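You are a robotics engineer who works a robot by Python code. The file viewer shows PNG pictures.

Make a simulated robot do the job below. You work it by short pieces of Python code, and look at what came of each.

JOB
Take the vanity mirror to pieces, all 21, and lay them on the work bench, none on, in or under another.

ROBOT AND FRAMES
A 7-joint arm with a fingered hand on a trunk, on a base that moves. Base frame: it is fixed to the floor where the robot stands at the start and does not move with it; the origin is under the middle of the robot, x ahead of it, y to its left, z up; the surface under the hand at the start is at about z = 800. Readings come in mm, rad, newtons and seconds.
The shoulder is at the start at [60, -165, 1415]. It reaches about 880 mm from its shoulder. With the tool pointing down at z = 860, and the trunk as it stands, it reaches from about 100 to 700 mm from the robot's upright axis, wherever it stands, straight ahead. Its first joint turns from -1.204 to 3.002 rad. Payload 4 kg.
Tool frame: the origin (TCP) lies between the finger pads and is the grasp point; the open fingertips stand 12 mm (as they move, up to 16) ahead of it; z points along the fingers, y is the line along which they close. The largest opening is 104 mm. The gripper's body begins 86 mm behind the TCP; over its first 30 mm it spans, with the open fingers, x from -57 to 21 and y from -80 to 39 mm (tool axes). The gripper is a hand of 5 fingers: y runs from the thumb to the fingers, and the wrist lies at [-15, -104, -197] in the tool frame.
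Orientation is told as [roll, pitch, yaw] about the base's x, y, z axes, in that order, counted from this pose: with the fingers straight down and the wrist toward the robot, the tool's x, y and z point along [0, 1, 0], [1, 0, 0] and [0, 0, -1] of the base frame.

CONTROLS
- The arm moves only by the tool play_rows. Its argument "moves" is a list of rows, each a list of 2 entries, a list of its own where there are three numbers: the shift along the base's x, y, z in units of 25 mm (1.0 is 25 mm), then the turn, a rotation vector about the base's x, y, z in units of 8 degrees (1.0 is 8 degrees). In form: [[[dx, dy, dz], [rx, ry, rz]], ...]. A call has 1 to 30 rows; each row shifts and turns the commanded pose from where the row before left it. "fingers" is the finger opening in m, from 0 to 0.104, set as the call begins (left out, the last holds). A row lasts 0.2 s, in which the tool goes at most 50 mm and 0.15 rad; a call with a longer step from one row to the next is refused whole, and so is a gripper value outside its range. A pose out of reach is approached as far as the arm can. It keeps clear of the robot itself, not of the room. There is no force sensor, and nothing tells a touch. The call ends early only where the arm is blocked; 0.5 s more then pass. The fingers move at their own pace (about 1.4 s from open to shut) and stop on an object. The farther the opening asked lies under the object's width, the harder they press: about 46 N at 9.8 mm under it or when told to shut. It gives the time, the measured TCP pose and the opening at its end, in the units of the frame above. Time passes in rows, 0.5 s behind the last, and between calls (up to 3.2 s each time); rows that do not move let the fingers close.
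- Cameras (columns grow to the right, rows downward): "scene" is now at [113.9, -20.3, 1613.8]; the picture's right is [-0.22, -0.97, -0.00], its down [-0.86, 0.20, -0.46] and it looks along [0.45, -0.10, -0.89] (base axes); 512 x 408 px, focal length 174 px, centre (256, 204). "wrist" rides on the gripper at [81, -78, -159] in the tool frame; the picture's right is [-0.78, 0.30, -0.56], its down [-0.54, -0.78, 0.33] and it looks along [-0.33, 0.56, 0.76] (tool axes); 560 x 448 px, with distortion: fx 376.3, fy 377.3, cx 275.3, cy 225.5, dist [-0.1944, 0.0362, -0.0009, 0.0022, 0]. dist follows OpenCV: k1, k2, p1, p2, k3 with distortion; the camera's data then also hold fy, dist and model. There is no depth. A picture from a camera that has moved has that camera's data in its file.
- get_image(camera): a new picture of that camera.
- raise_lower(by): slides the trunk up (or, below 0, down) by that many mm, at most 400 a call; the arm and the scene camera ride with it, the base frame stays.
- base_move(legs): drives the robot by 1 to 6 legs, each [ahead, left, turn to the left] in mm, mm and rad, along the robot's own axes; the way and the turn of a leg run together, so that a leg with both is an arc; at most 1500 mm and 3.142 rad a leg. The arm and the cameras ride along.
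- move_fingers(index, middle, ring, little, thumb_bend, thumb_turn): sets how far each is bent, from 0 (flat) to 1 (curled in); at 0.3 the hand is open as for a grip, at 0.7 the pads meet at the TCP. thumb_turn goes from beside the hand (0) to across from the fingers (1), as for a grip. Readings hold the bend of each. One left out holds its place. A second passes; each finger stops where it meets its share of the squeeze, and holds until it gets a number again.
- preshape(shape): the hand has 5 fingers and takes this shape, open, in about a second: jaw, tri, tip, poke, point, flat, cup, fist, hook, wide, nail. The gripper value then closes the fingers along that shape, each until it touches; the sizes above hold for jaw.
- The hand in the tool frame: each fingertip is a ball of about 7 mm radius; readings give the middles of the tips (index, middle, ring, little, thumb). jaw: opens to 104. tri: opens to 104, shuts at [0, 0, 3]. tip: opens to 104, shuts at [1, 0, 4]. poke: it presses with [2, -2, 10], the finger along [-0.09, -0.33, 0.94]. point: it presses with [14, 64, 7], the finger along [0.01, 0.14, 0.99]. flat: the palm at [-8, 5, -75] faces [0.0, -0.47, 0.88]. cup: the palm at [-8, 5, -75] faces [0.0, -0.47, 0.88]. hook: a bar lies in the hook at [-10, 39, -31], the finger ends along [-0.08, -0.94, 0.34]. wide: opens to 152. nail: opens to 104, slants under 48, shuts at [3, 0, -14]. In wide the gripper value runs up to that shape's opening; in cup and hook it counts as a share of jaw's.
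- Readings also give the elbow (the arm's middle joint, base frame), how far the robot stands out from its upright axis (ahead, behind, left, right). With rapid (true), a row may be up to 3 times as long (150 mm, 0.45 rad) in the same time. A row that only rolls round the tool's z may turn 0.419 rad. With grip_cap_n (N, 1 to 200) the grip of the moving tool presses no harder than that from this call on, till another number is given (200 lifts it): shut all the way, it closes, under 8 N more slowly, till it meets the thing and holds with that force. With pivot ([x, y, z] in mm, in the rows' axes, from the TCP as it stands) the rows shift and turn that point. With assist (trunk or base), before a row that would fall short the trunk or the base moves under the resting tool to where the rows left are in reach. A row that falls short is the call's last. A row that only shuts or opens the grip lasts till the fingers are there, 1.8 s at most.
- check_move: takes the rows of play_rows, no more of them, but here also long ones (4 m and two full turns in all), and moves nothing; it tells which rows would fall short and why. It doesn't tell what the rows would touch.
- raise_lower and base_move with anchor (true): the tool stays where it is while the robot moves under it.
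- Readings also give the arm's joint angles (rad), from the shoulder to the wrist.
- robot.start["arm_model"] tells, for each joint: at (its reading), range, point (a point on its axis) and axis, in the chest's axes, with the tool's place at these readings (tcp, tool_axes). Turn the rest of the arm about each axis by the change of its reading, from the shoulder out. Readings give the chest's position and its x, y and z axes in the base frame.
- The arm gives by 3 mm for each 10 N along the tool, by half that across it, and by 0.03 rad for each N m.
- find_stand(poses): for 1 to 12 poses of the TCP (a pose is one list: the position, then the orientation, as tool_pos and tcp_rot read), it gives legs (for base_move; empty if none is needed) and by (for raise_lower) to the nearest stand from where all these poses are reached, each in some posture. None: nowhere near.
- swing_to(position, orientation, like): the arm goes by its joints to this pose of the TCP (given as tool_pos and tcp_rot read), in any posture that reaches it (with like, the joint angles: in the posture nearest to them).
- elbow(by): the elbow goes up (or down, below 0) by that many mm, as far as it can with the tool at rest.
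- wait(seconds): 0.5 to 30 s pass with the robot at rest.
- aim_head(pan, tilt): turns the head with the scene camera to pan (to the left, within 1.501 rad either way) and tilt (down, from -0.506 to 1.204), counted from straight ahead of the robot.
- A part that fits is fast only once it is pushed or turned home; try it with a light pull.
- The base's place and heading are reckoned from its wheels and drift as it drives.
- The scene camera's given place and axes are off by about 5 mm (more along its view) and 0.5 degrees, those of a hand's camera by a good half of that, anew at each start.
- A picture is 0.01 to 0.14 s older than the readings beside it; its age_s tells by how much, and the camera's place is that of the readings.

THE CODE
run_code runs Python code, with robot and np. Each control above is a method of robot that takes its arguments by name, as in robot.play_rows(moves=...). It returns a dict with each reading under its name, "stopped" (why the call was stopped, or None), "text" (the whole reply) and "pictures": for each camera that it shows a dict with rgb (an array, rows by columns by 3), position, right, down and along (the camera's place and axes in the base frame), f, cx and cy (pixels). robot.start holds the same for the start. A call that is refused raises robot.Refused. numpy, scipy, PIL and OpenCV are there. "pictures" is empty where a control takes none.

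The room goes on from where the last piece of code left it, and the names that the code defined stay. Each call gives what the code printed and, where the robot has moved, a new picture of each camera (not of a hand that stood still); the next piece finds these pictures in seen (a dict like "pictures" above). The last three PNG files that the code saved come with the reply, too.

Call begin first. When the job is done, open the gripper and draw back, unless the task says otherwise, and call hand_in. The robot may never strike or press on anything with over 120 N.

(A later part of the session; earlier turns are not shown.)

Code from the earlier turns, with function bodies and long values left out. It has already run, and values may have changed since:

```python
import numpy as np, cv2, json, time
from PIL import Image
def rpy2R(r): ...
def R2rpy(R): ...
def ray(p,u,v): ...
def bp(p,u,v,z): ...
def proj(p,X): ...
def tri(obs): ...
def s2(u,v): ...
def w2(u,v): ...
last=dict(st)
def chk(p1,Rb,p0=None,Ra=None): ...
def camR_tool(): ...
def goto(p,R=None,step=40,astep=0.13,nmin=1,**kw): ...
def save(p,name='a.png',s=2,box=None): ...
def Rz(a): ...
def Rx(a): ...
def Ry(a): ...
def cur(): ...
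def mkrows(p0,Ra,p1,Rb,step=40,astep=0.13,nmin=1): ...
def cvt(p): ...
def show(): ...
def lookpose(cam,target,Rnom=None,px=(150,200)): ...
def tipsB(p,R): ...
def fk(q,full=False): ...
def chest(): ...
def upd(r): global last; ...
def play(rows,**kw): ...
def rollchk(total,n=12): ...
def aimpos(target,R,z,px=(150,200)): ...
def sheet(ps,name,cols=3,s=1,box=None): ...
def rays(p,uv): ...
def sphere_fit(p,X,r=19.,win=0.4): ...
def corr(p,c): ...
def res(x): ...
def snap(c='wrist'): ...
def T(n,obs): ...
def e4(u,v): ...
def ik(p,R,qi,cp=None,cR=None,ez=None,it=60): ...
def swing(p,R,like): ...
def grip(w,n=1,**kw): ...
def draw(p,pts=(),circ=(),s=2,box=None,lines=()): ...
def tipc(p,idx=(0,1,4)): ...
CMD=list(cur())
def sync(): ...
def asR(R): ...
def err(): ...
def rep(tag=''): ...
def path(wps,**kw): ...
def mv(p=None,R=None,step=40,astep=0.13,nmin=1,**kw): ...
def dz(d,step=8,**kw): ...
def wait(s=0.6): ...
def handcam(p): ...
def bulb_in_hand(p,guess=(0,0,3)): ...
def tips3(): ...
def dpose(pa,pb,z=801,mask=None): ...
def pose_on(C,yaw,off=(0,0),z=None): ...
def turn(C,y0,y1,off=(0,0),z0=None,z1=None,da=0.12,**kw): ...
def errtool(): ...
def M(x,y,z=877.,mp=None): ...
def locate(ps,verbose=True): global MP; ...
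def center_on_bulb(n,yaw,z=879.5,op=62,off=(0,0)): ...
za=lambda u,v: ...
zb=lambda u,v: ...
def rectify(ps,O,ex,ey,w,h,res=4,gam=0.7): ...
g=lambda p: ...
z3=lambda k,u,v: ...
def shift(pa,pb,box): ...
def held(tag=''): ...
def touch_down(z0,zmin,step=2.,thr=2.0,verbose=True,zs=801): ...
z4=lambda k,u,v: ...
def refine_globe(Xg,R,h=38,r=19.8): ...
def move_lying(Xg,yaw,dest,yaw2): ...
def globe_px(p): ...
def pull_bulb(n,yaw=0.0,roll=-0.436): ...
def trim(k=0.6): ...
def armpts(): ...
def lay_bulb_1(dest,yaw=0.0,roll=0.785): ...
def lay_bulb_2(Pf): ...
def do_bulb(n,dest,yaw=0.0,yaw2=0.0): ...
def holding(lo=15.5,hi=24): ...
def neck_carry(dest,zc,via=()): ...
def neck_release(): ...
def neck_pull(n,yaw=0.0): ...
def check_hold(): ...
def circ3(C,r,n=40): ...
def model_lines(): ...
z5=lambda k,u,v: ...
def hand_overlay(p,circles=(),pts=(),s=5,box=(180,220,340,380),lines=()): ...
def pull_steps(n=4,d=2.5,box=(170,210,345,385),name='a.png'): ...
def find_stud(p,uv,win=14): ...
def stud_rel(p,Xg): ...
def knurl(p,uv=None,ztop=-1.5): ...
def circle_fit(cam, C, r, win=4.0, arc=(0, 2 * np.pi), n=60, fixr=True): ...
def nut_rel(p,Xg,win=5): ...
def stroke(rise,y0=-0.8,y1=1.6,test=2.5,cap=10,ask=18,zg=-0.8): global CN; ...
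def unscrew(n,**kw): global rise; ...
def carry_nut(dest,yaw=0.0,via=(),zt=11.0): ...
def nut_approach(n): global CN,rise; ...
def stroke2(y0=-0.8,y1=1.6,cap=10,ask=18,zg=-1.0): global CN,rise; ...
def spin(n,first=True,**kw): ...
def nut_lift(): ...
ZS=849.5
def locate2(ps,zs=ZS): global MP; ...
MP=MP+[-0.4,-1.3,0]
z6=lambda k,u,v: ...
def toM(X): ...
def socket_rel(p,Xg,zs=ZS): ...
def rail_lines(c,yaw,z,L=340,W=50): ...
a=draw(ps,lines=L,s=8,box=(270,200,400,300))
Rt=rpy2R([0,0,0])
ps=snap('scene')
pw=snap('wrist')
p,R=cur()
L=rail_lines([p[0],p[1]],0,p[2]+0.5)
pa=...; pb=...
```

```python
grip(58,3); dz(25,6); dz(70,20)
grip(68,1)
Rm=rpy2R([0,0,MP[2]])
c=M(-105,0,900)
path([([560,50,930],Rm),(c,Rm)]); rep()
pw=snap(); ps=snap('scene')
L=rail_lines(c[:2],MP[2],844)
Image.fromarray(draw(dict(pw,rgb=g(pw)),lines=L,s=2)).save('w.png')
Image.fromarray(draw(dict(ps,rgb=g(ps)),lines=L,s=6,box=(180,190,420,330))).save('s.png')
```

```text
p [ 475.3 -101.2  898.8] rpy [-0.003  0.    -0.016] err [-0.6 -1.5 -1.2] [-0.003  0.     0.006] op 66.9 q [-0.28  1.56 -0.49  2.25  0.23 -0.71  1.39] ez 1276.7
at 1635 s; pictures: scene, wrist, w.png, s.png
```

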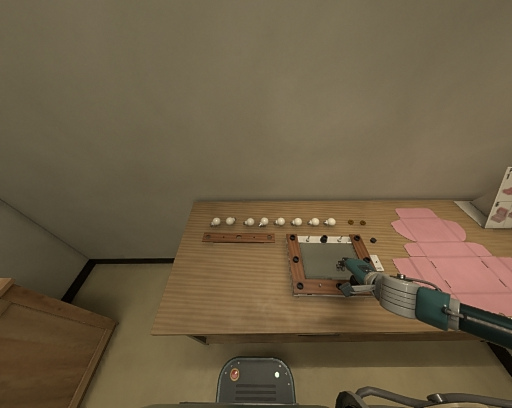

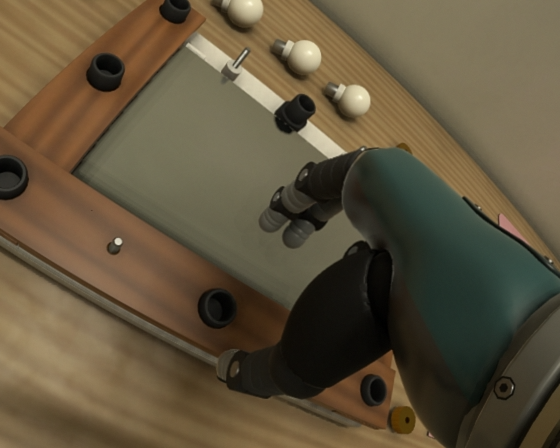

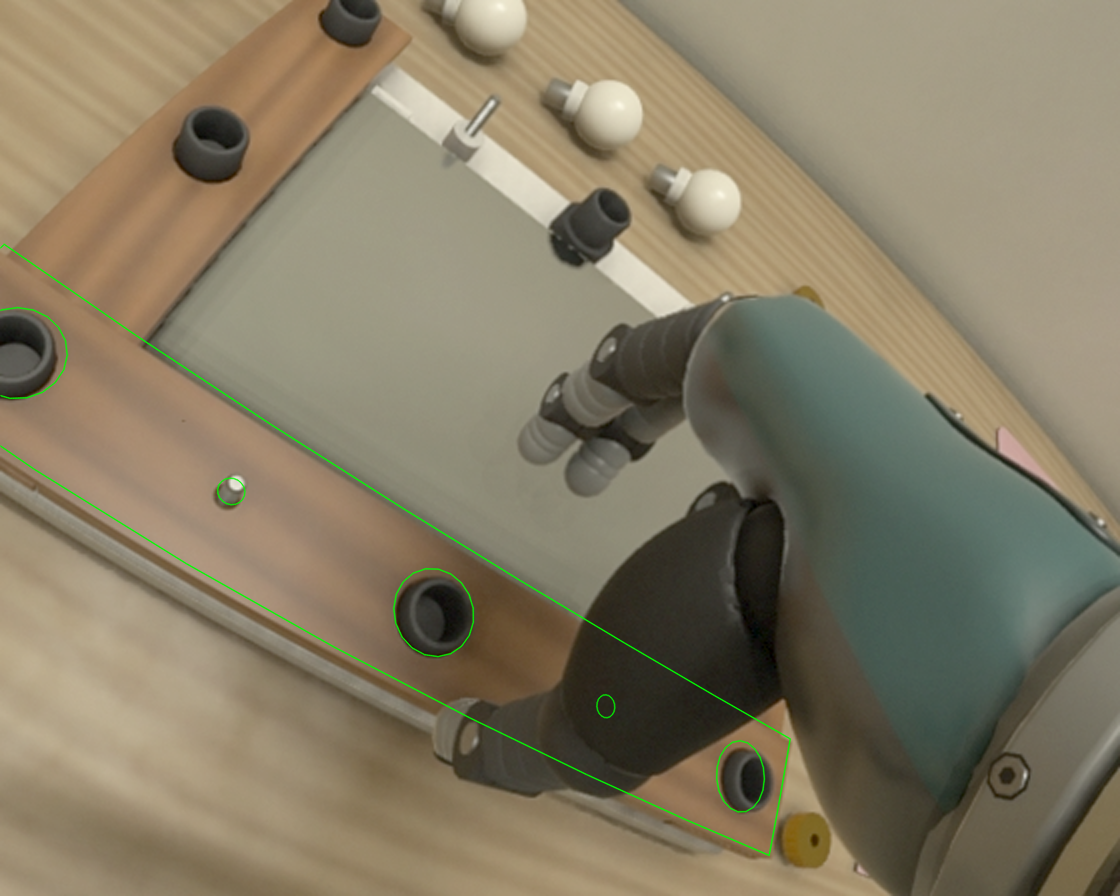

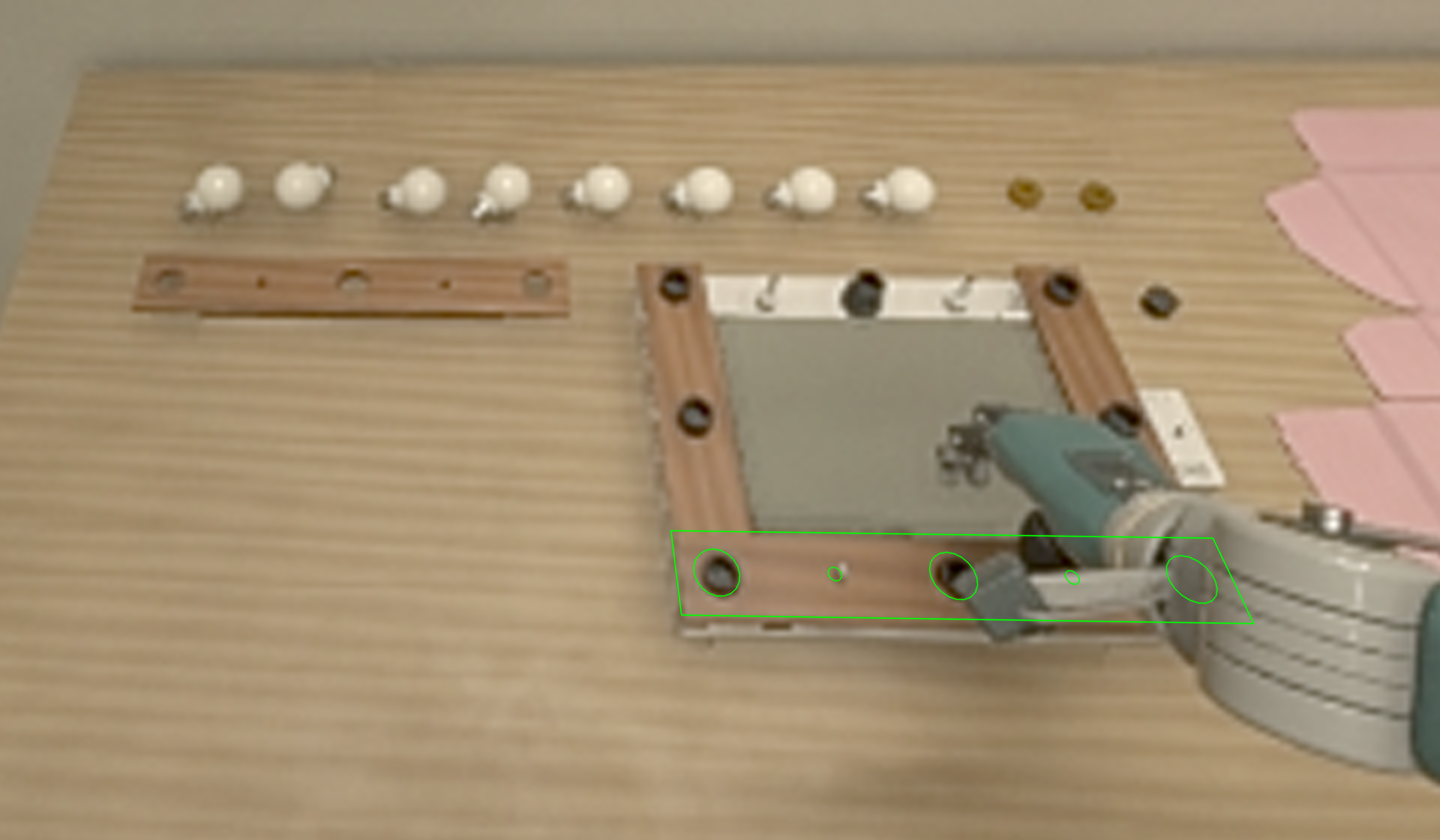

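```python
c=M(-105,0,865); mv(c,Rm,step=12); rep()
pw=snap(); X,cc,s_=socket_rel(pw,c); print(X,cc,s_, c)
mv([X[0],X[1],849],Rm,step=6); rep()
pw=snap(); X,cc,s_=socket_rel(pw,X); print(X,cc,s_)
print(np.round(tips3(),1) if callable(tips3) else '')
L=rail_lines(c[:2],MP[2],844)
Image.fromarray(draw(dict(pw,rgb=g(pw)),lines=L,s=2)).save('w.png')
```

```text
p [476.2 -99.7 864. ] rpy [-0.003  0.    -0.017] err [ 0.3  0.  -1. ] [-0.003  0.     0.005] op 66.9 q [-0.27  1.42 -0.52  2.17  0.2  -0.72  1.29] ez 1235.0
[ 473.871 -101.203  849.5  ] [-1.5 -2.  15.5] 0.36449881142538065 [475.903 -99.747 865.   ]
 p [ 474.  -102.3  849.2] rpy [-0.003  0.    -0.017] err [ 0.2 -1.1  0.2] [-0.003  0.     0.005] op 66.9 q [-0.28  1.38 -0.53  2.13  0.16 -0.7   1.28] ez 1220.0
[474.148 -99.959 849.5  ] [ 1.25  0.25 -0.5 ] 0.34275548245974785
[[  9.2  41.4   4.1]
 [ -8.9  41.2   3.6]
 [  0.4 -42.3   2.1]]
at 1637 s; pictures: scene, wrist, w.png
```

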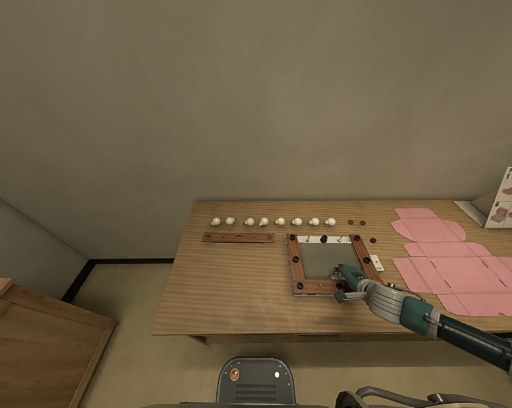

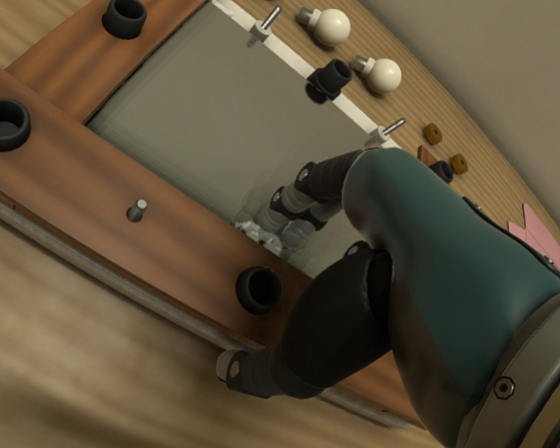

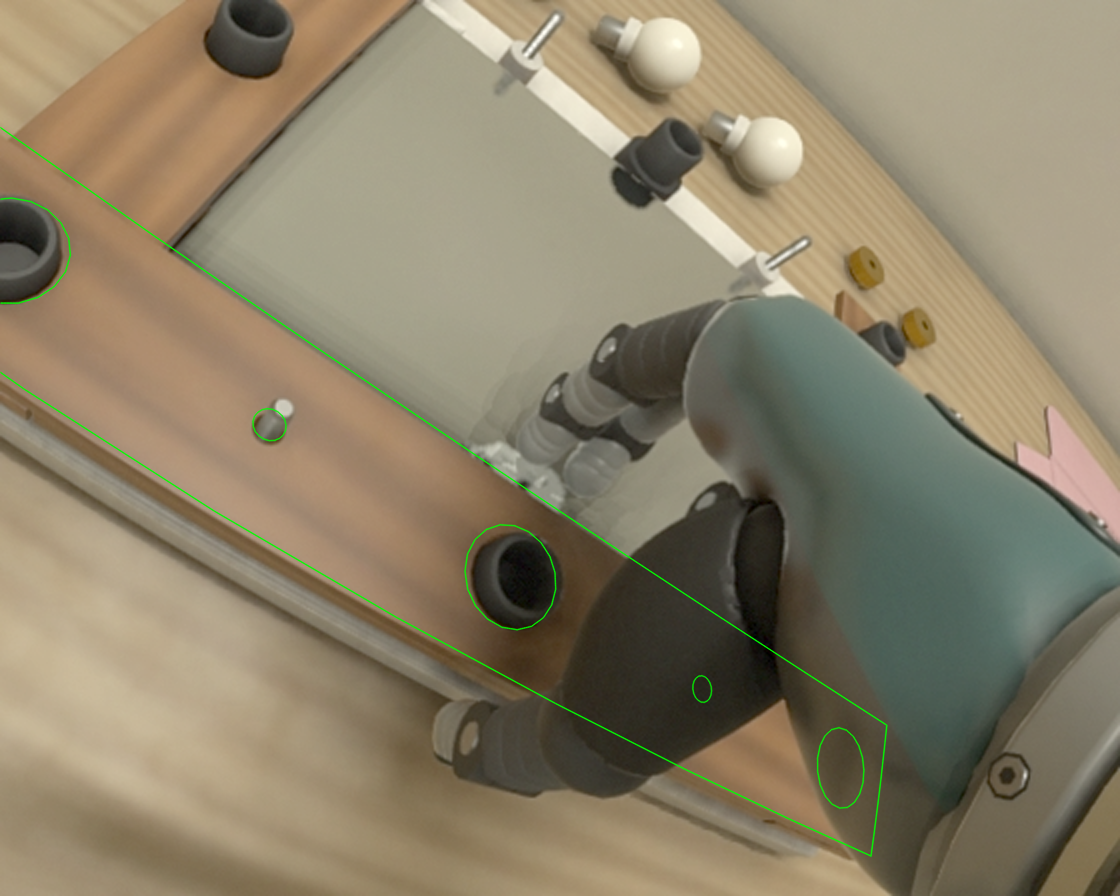

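```python
mv([474.3,-100.5,845],Rm,step=3); pa=snap()
dz(-1.3); pb=snap(); print(cur()[0].round(1),dpose(pa,pb,z=835))
grip(41,4,grip_cap_n=18); rep(); print(np.round(tips3(),1))
ims=[snap()]
for d in (4,6,8):
    dz(d,3); rep(); ims.append(snap())
sheet([dict(i,rgb=g(i)) for i in ims],'w.png',2,1.5)
```

```text
[ 475.3 -101.3  843.5] (array([-0.04,  0.03, -1.24]), array([-0.8, -3.3, -0.1]))
 p [ 474.9 -101.2  843.2] rpy [ 0.    -0.001 -0.016] err [ 0.6 -0.7 -0.5] [-0.    -0.001  0.006] op 43.5 q [-0.28  1.36 -0.53  2.12  0.16 -0.69  1.27] ez 1212.6
[[  8.3  30.2   4. ]
 [ -9.2  29.3   4.1]
 [ -0.2 -28.9   2.9]]
 p [ 474.1 -102.2  845.3] rpy [-0.003  0.002 -0.018] err [-0.2 -1.7 -2.4] [-0.003  0.002  0.004] op 43.9 q [-0.27  1.37 -0.53  2.13  0.16 -0.7   1.27] ez 1215.8
 p [ 474.4 -102.1  852.8] rpy [-0.003  0.002 -0.018] err [ 0.1 -1.6 -0.9] [-0.003  0.002  0.004] op 43.9 q [-0.28  1.4  -0.52  2.14  0.17 -0.7   1.29] ez 1223.5
 p [ 474.  -100.8  861.5] rpy [-0.003  0.    -0.018] err [-0.3 -0.3 -0.2] [-0.003  0.     0.004] op 34.0 q [-0.28  1.42 -0.52  2.16  0.18 -0.7   1.3 ] ez 1230.6
at 1644 s; pictures: scene, wrist, w.png
```

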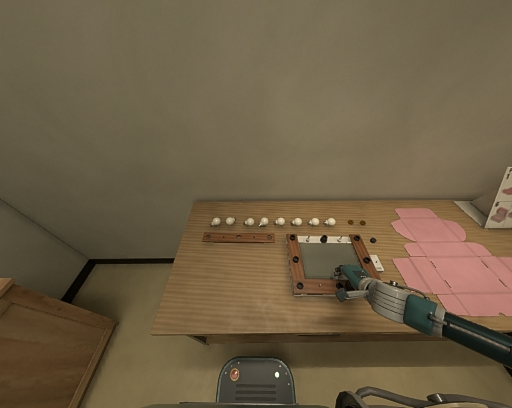

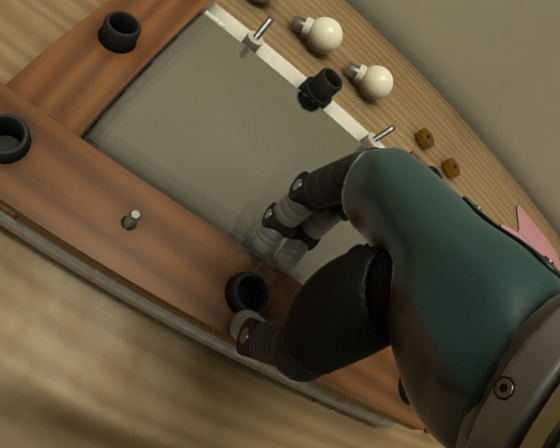

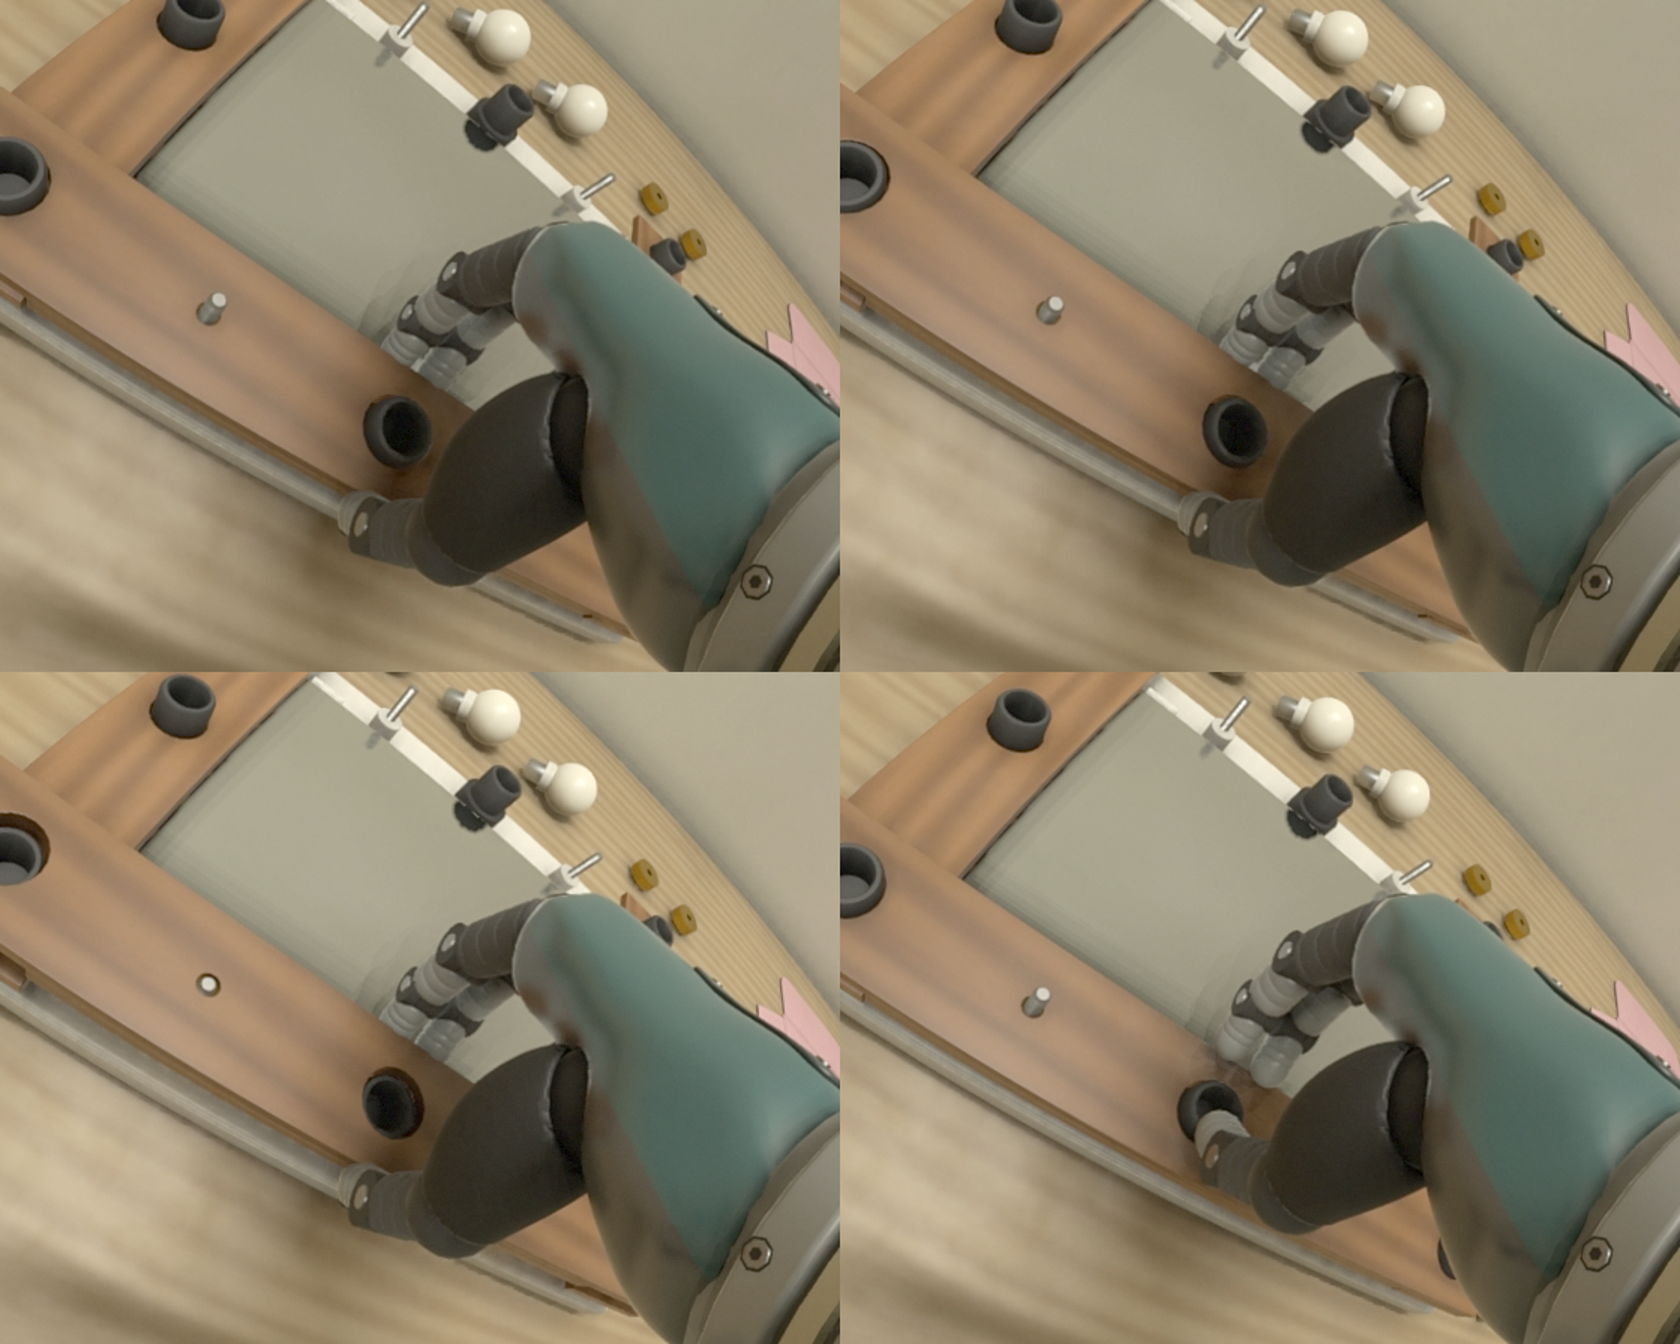

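```python
grip(68,4); dz(6,4); rep()
pw=snap()
for a,b in [(-105,0),(-105,145),(0,145),(105,0)]:
    X,cc,s_=socket_rel(pw,M(a,b,ZS)); print((a,b),X.round(1),M(a,b,ZS).round(1),round(s_,2))
sheet([dict(i,rgb=g(i)) for i in ims],'w.png',2,4,(170,180,380,390))
```

```text
p [ 474.2 -102.2  866.6] rpy [-0.003  0.002 -0.018] err [-0.1 -1.7 -1.1] [-0.003  0.002  0.004] op 69.3 q [-0.29  1.44 -0.51  2.18  0.19 -0.7   1.32] ez 1239.5
(-105, 0) [ 475.1 -100.2  849.5] [475.9 -99.7 849.5] 0.38
(-105, 145) [479.6  46.5 849.5] [479.1  45.2 849.5] 0.34
(0, 145) [585.8  44.6 849.5] [584.   42.9 849.5] 0.43
(105, 0) [ 688.1 -105.1  849.5] [ 685.9 -104.3  849.5] 0.11
at 1646 s; pictures: scene, wrist, w.png
```

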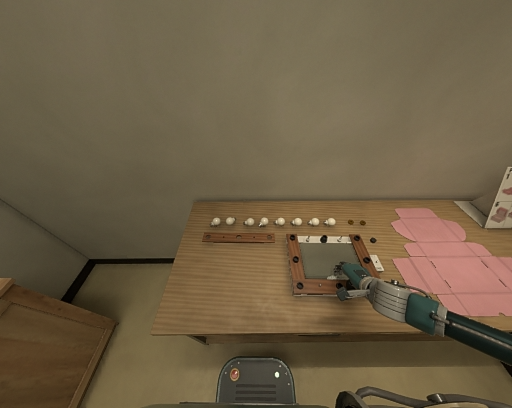

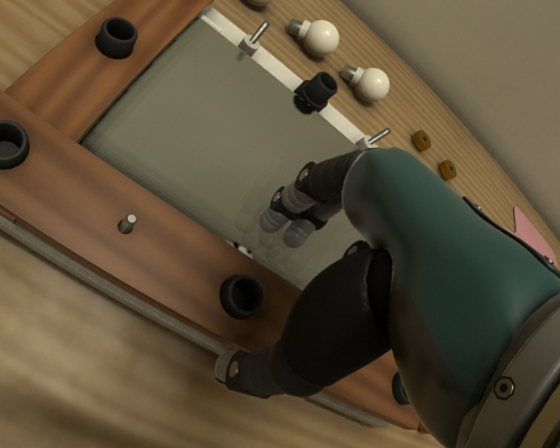

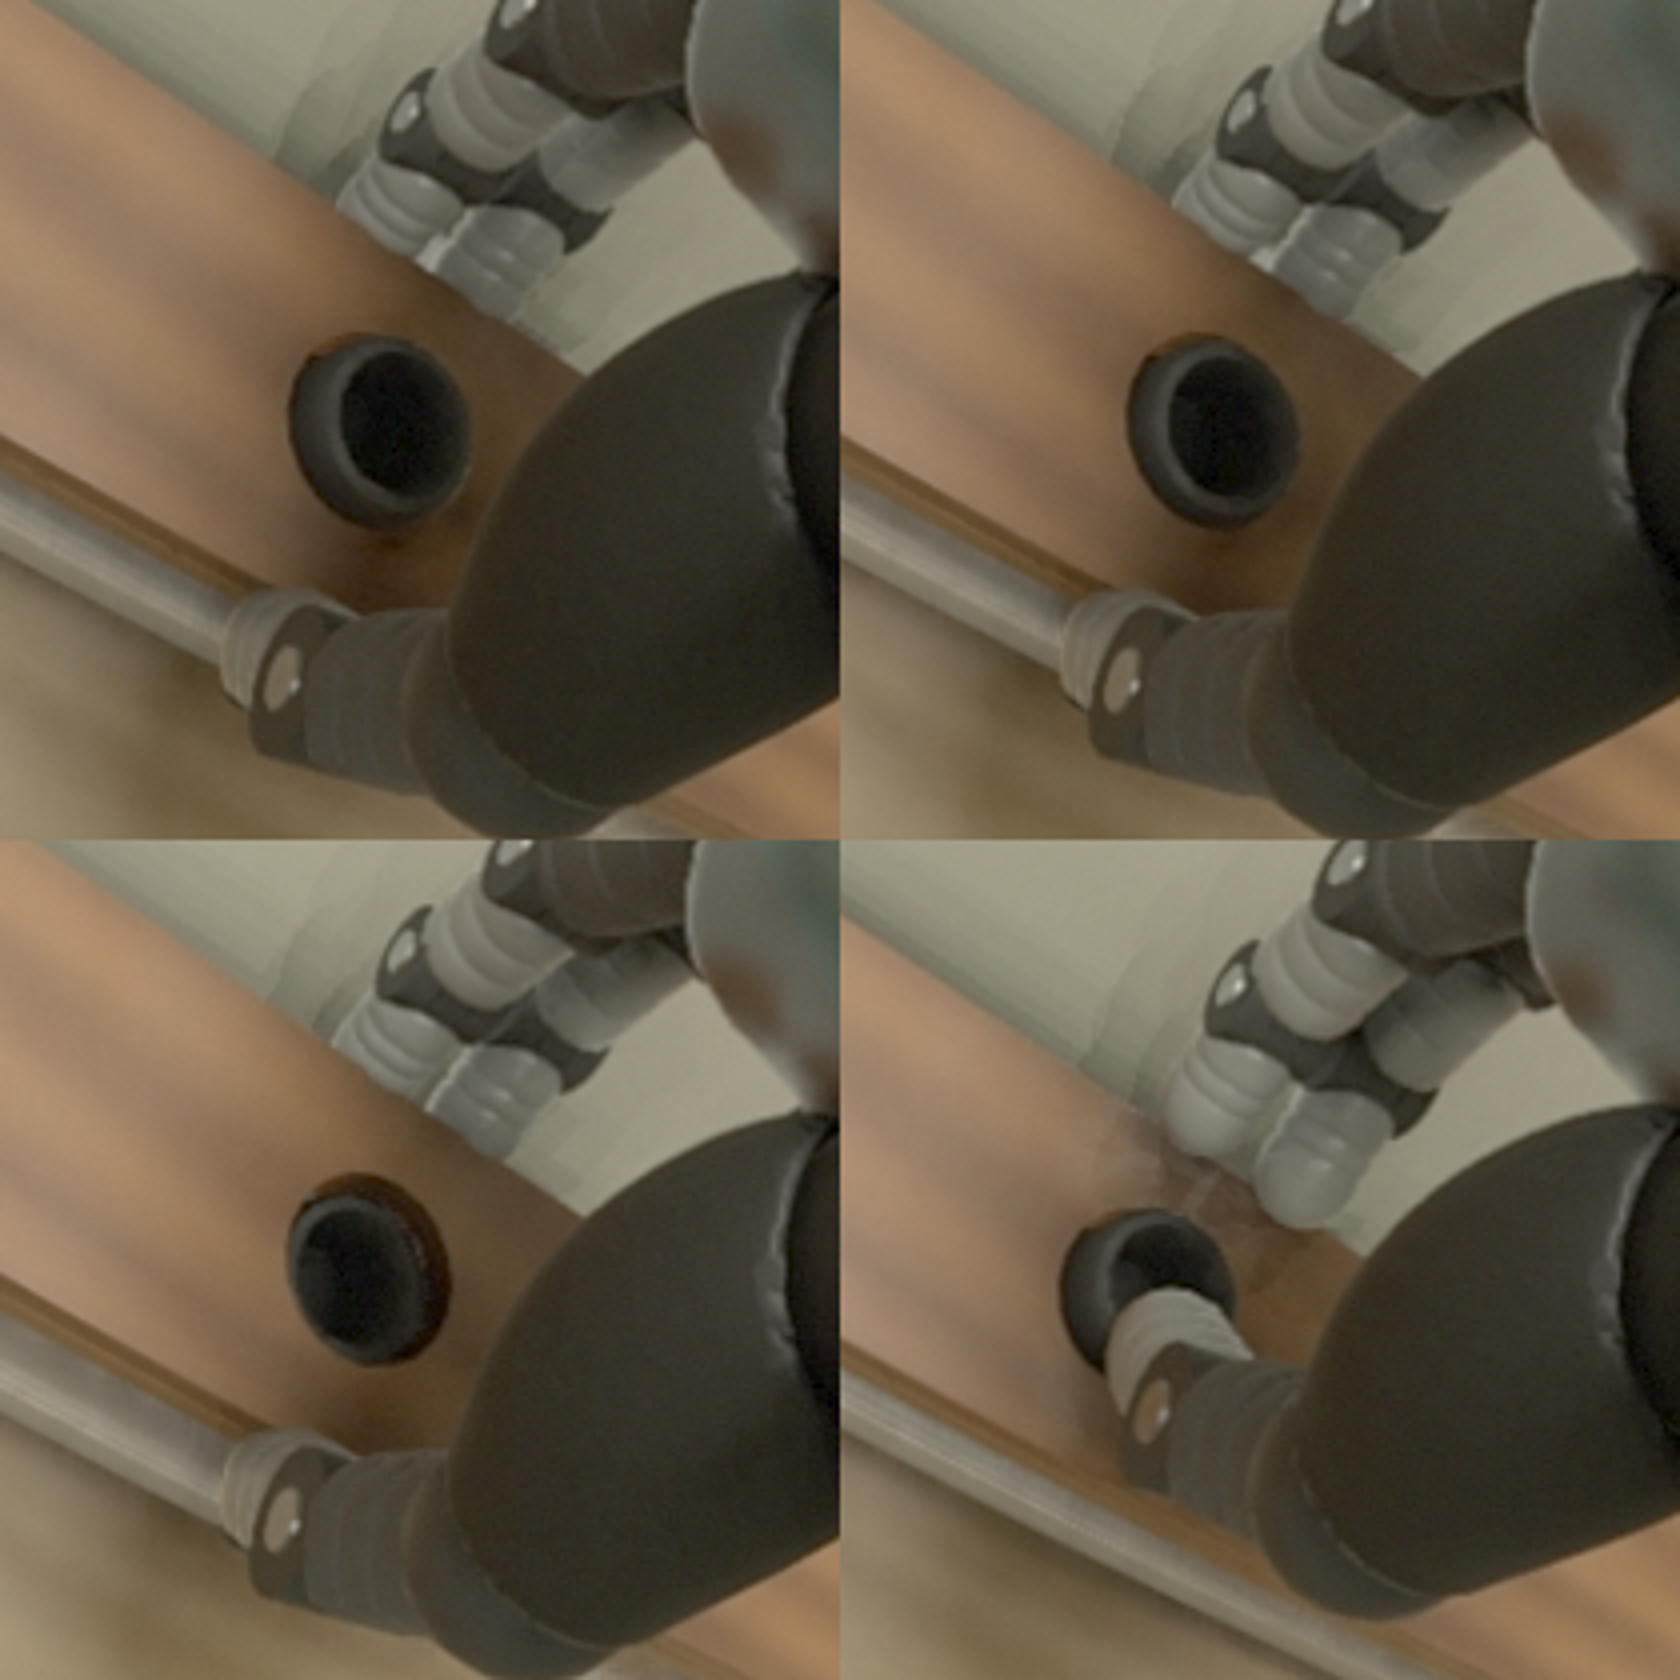

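```python
Rg=Rz(-0.03)@rpy2R([0,-0.06,0])
mv([475,-100,855],Rg,step=6); mv([475,-100,846],Rg,step=4); rep()
pa=snap(); X,cc,s_=socket_rel(pa,M(-105,0,ZS)); print(X.round(1),cc,s_)
for i in range(4):
    dz(-1.5); pb=snap(); d=dpose(pa,pb,z=835); print(CMD[0][2],cur()[0].round(1),d); pa=pb
    if i>0 and d[0][2]>-0.6: break
save(g(pb),'w.png',2)
```

```text
p [ 474.8 -102.2  844.1] rpy [ 0.    -0.061 -0.027] err [-0.2 -2.2 -1.9] [-0.    -0.001  0.003] op 69.3 q [-0.34  1.36 -0.5   2.13  0.01 -0.68  1.4 ] ez 1216.3
[475.7 -99.5 849.5] [ 0.53   0.853 -3.44 ] 0.352055207558111
844.5 [ 475.5 -101.7  843.3] (array([ 0.33, -0.12, -0.52]), array([-1.1,  0.1,  0.2]))
843.0 [ 475.7 -101.8  841.7] (array([-0.43, -0.07, -2.02]), array([-0.8, -1.2, -0.5]))
841.5 [ 474.9 -101.2  840.1] (array([ 0.72,  0.83, -1.2 ]), array([-1.4,  0.5,  0.1]))
840.0 [ 475.5 -101.2  839.7] (array([ 0.48, -0.03, -0.25]), array([ 0.1, -1.5,  0.3]))
at 1650 s; pictures: scene, wrist, w.png
```

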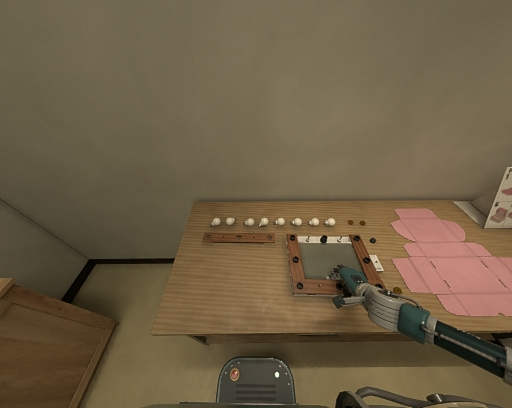

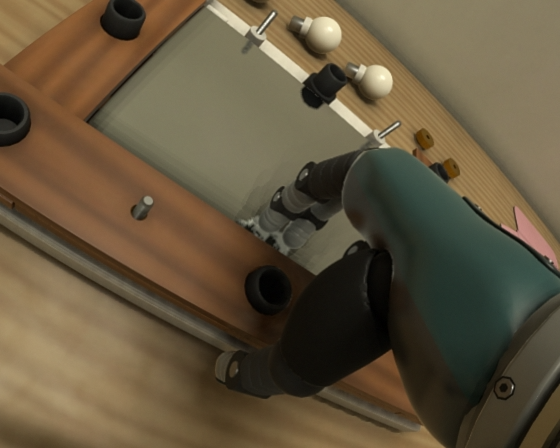

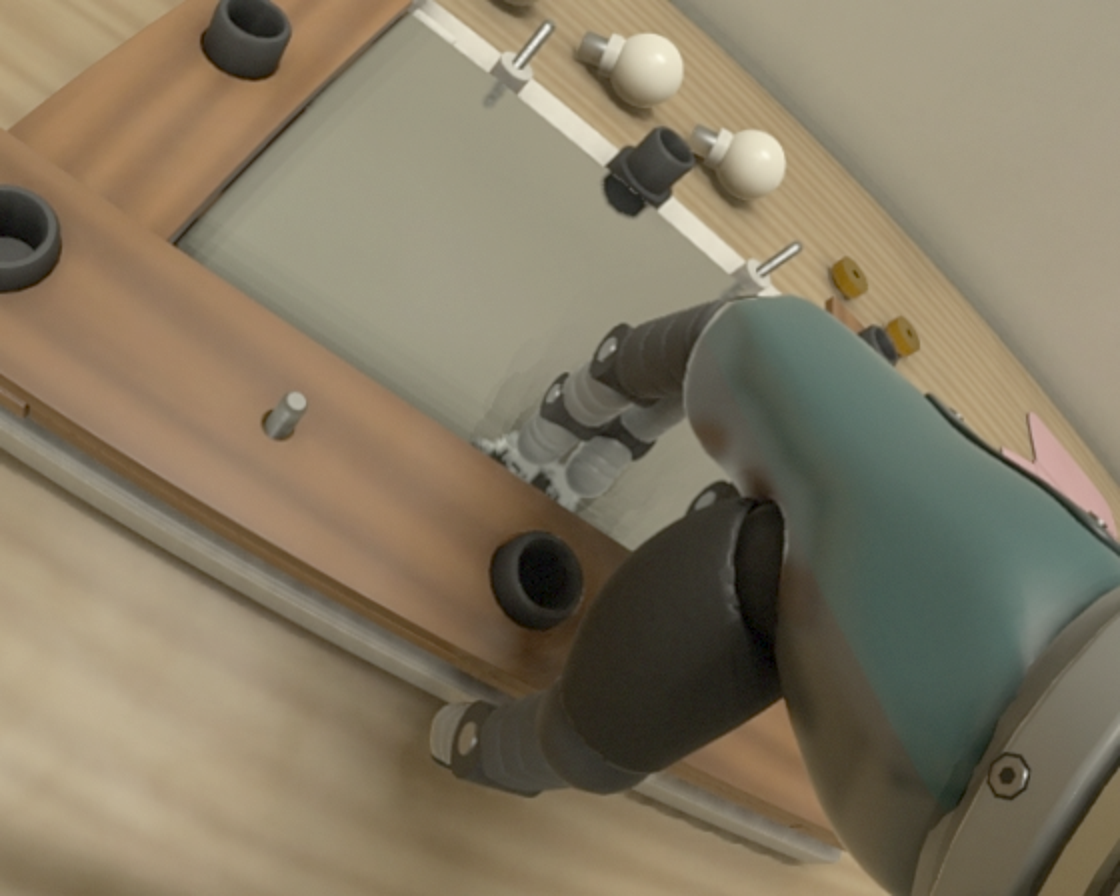

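```python
mv([475.3,-100,841.6],Rg); rep()
grip(39,4,grip_cap_n=24); rep(); print(np.round(tips3(),1))
ims=[snap()]
def slip(p0,p1):
    # shift of the rail's back edge next to the fingers
    out=[]
    for box in [(200,190,245,240),(20,95,80,135)]:
        x0,y0,x1,y1=box
        m=lambda p:((p['rgb'][y0:y1,x0:x1,0].astype(float)-p['rgb'][y0:y1,x0:x1,1])>0.16*p['rgb'][y0:y1,x0:x1,0]).sum()/(x1-x0)
        out.append(round(m(p1)-m(p0),1))
    return out
for i in range(5):
    dz(3,1.5); rep(); ims.append(snap()); s=slip(ims[0],ims[-1]); print(s)
    if abs(s[0])>3: break
sheet([dict(i,rgb=g(i)) for i in ims],'w.png',3,1.05)
```

```text
p [ 475.  -101.3  840.1] rpy [-0.001 -0.062 -0.026] err [-0.3 -1.3 -1.5] [-0.001 -0.002  0.004] op 69.5 q [-0.3   1.35 -0.55  2.12 -0.01 -0.68  1.4 ] ez 1213.2
 p [ 476.8 -101.2  840.9] rpy [-0.    -0.061 -0.025] err [ 1.5 -1.2 -0.7] [-0.    -0.001  0.005] op 42.4 q [-0.3   1.35 -0.55  2.12 -0.01 -0.68  1.4 ] ez 1210.9
[[  8.4  28.    3.7]
 [ -8.7  27.7   4.3]
 [ -0.2 -32.6   2.7]]
 p [ 475.6 -100.6  842.5] rpy [-0.    -0.061 -0.025] err [ 0.3 -0.6 -2.1] [-0.    -0.001  0.005] op 42.1 q [-0.3   1.36 -0.55  2.12 -0.   -0.68  1.4 ] ez 1212.7
[np.float64(0.3), np.float64(0.3)]
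 p [ 475.9 -101.1  846.8] rpy [-0.    -0.061 -0.025] err [ 0.6 -1.1 -0.8] [-0.    -0.001  0.005] op 42.1 q [-0.3   1.37 -0.55  2.13  0.   -0.68  1.41] ez 1216.0
[np.float64(0.1), np.float64(1.5)]
 p [ 476.1 -101.2  849.3] rpy [-0.    -0.061 -0.025] err [ 0.8 -1.2 -1.3] [-0.    -0.001  0.005] op 42.1 q [-0.31  1.38 -0.54  2.14  0.   -0.68  1.42] ez 1219.4
[np.float64(0.1), np.float64(1.9)]
 p [ 475.7 -101.   853. ] rpy [-0.    -0.061 -0.025] err [ 0.4 -1.  -0.6] [-0.    -0.001  0.005] op 42.1 q [-0.31  1.39 -0.54  2.14  0.01 -0.68  1.42] ez 1224.9
[np.float64(0.1), np.float64(2.7)]
 p [ 476.  -100.4  854.8] rpy [-0.001 -0.061 -0.024] err [ 0.7 -0.4 -1.8] [-0.001 -0.001  0.006] op 42.1 q [-0.31  1.4  -0.53  2.15  0.01 -0.69  1.43] ez 1227.7
[np.float64(-0.1), np.float64(3.1)]
at 1657 s; pictures: scene, wrist, w.png
```

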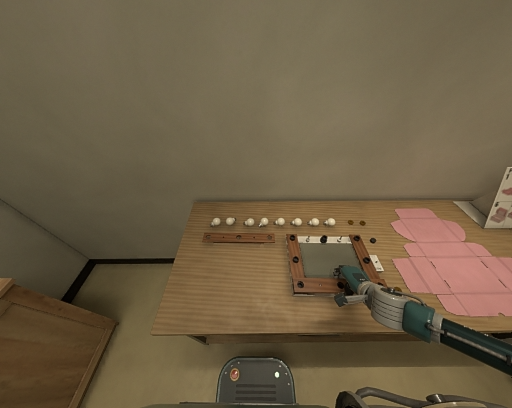

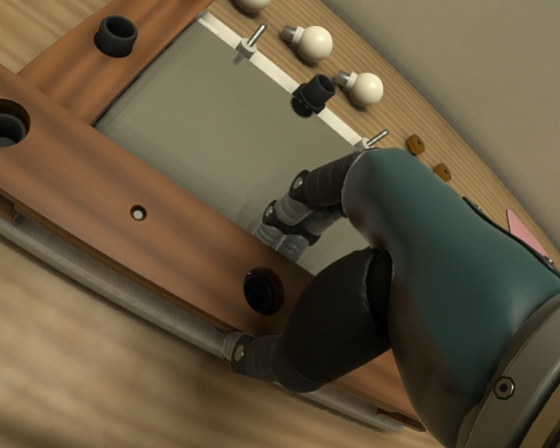

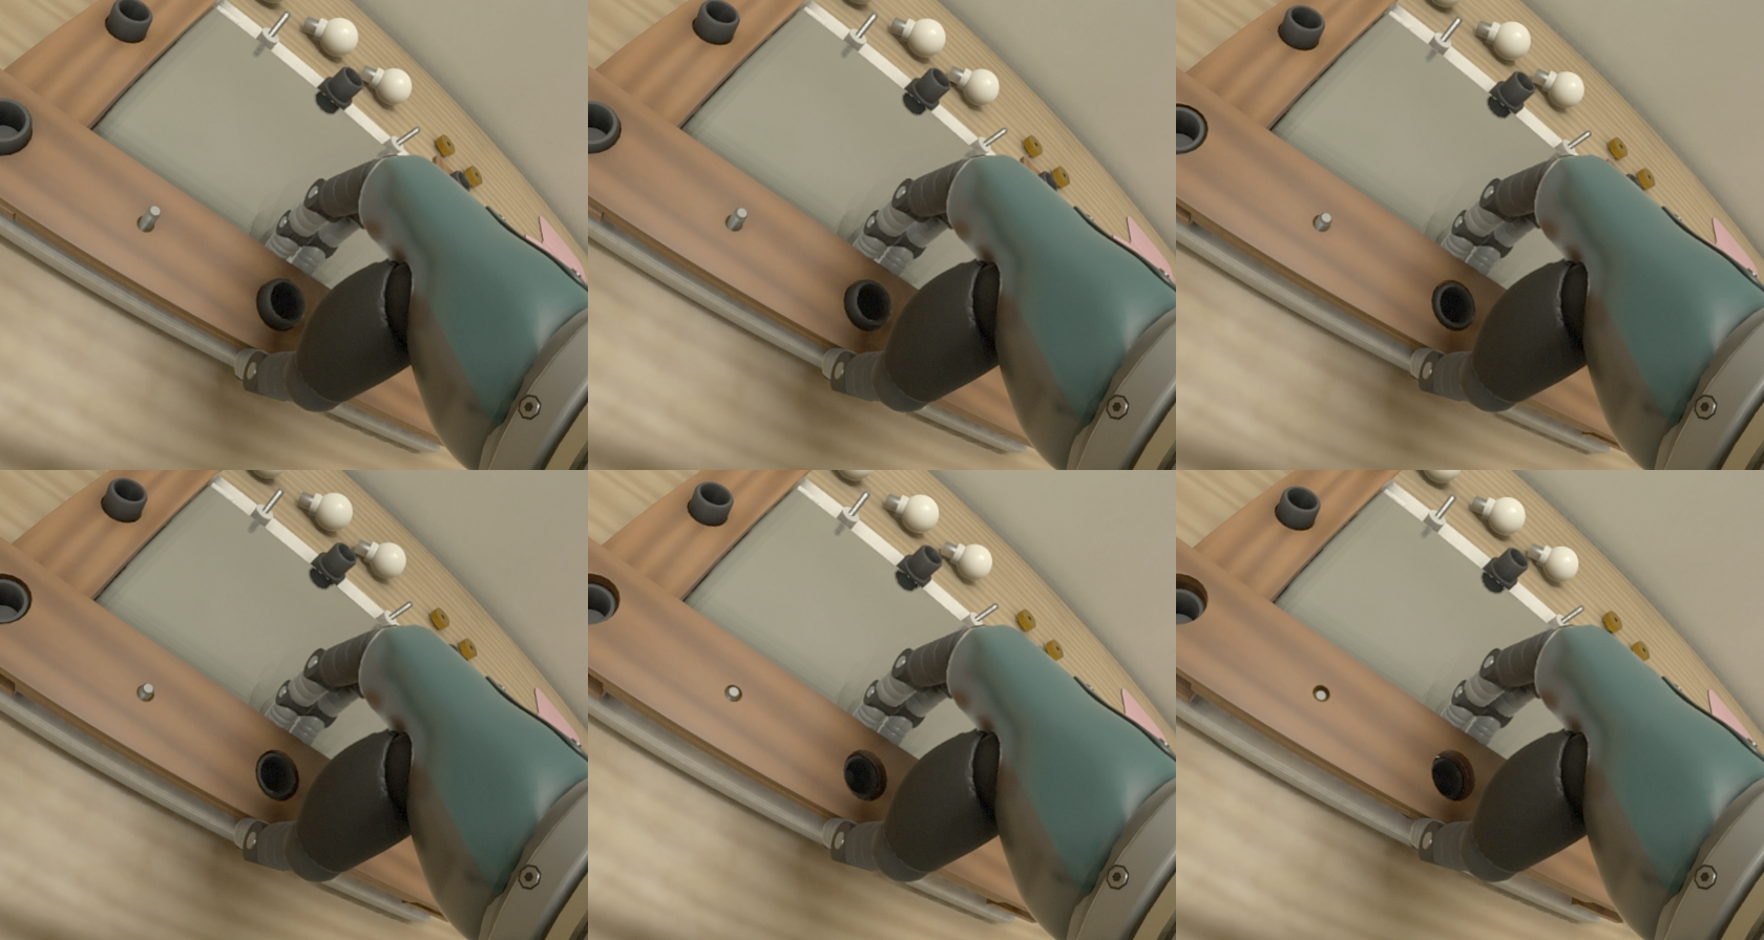

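```python
im0=ims[0]; ims=[]
for d in (3,3,3,4,8,22):
    dz(d,1.5 if d<5 else 4); rep(); ims.append(snap()); s=slip(im0,ims[-1]); print(s)
    if abs(s[0])>3: break
sheet([dict(i,rgb=g(i)) for i in ims],'w.png',3,1.05)
ps=snap('scene'); p,R=cur()
Image.fromarray(draw(dict(ps,rgb=g(ps)),lines=rail_lines(p[:2],-0.025,p[2]+2.5),s=6,box=(180,190,420,330))).save('s.png')
```

```text
p [ 475.5 -100.8  858.9] rpy [ 0.    -0.061 -0.027] err [ 0.2 -0.8 -0.7] [-0.    -0.001  0.003] op 42.1 q [-0.32  1.41 -0.53  2.16  0.01 -0.69  1.44] ez 1232.4
[np.float64(-0.2), np.float64(3.4)]
 p [ 476.5 -100.6  861.8] rpy [ 0.    -0.061 -0.027] err [ 1.2 -0.6 -0.8] [-0.    -0.001  0.003] op 42.1 q [-0.32  1.42 -0.53  2.17  0.02 -0.69  1.44] ez 1234.3
[np.float64(-0.0), np.float64(3.8)]
 p [ 475.2 -101.   865.2] rpy [ 0.    -0.061 -0.027] err [-0.1 -1.  -0.4] [-0.    -0.001  0.003] op 42.1 q [-0.32  1.44 -0.52  2.18  0.02 -0.69  1.45] ez 1240.5
[np.float64(0.0), np.float64(4.1)]
 p [ 476.4 -101.5  867.9] rpy [-0.001 -0.061 -0.026] err [ 1.1 -1.5 -1.7] [-0.001 -0.001  0.004] op 42.5 q [-0.32  1.44 -0.52  2.18  0.03 -0.69  1.45] ez 1242.1
[np.float64(0.9), np.float64(4.1)]
 p [ 476.  -101.5  875.6] rpy [ 0.001 -0.061 -0.026] err [ 0.7 -1.5 -2. ] [ 0.001 -0.001  0.004] op 42.5 q [-0.33  1.48 -0.51  2.21  0.04 -0.7   1.48] ez 1251.2
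[np.float64(1.0), np.float64(4.1)]
 p [475.6 -99.6 899. ] rpy [ 0.001 -0.061 -0.026] err [ 0.3  0.4 -0.6] [ 0.001 -0.001  0.004] op 42.6 q [-0.33  1.57 -0.5   2.26  0.05 -0.7   1.54] ez 1282.2
[np.float64(1.3), np.float64(4.1)]
at 1663 s; pictures: scene, wrist, w.png, s.png
```

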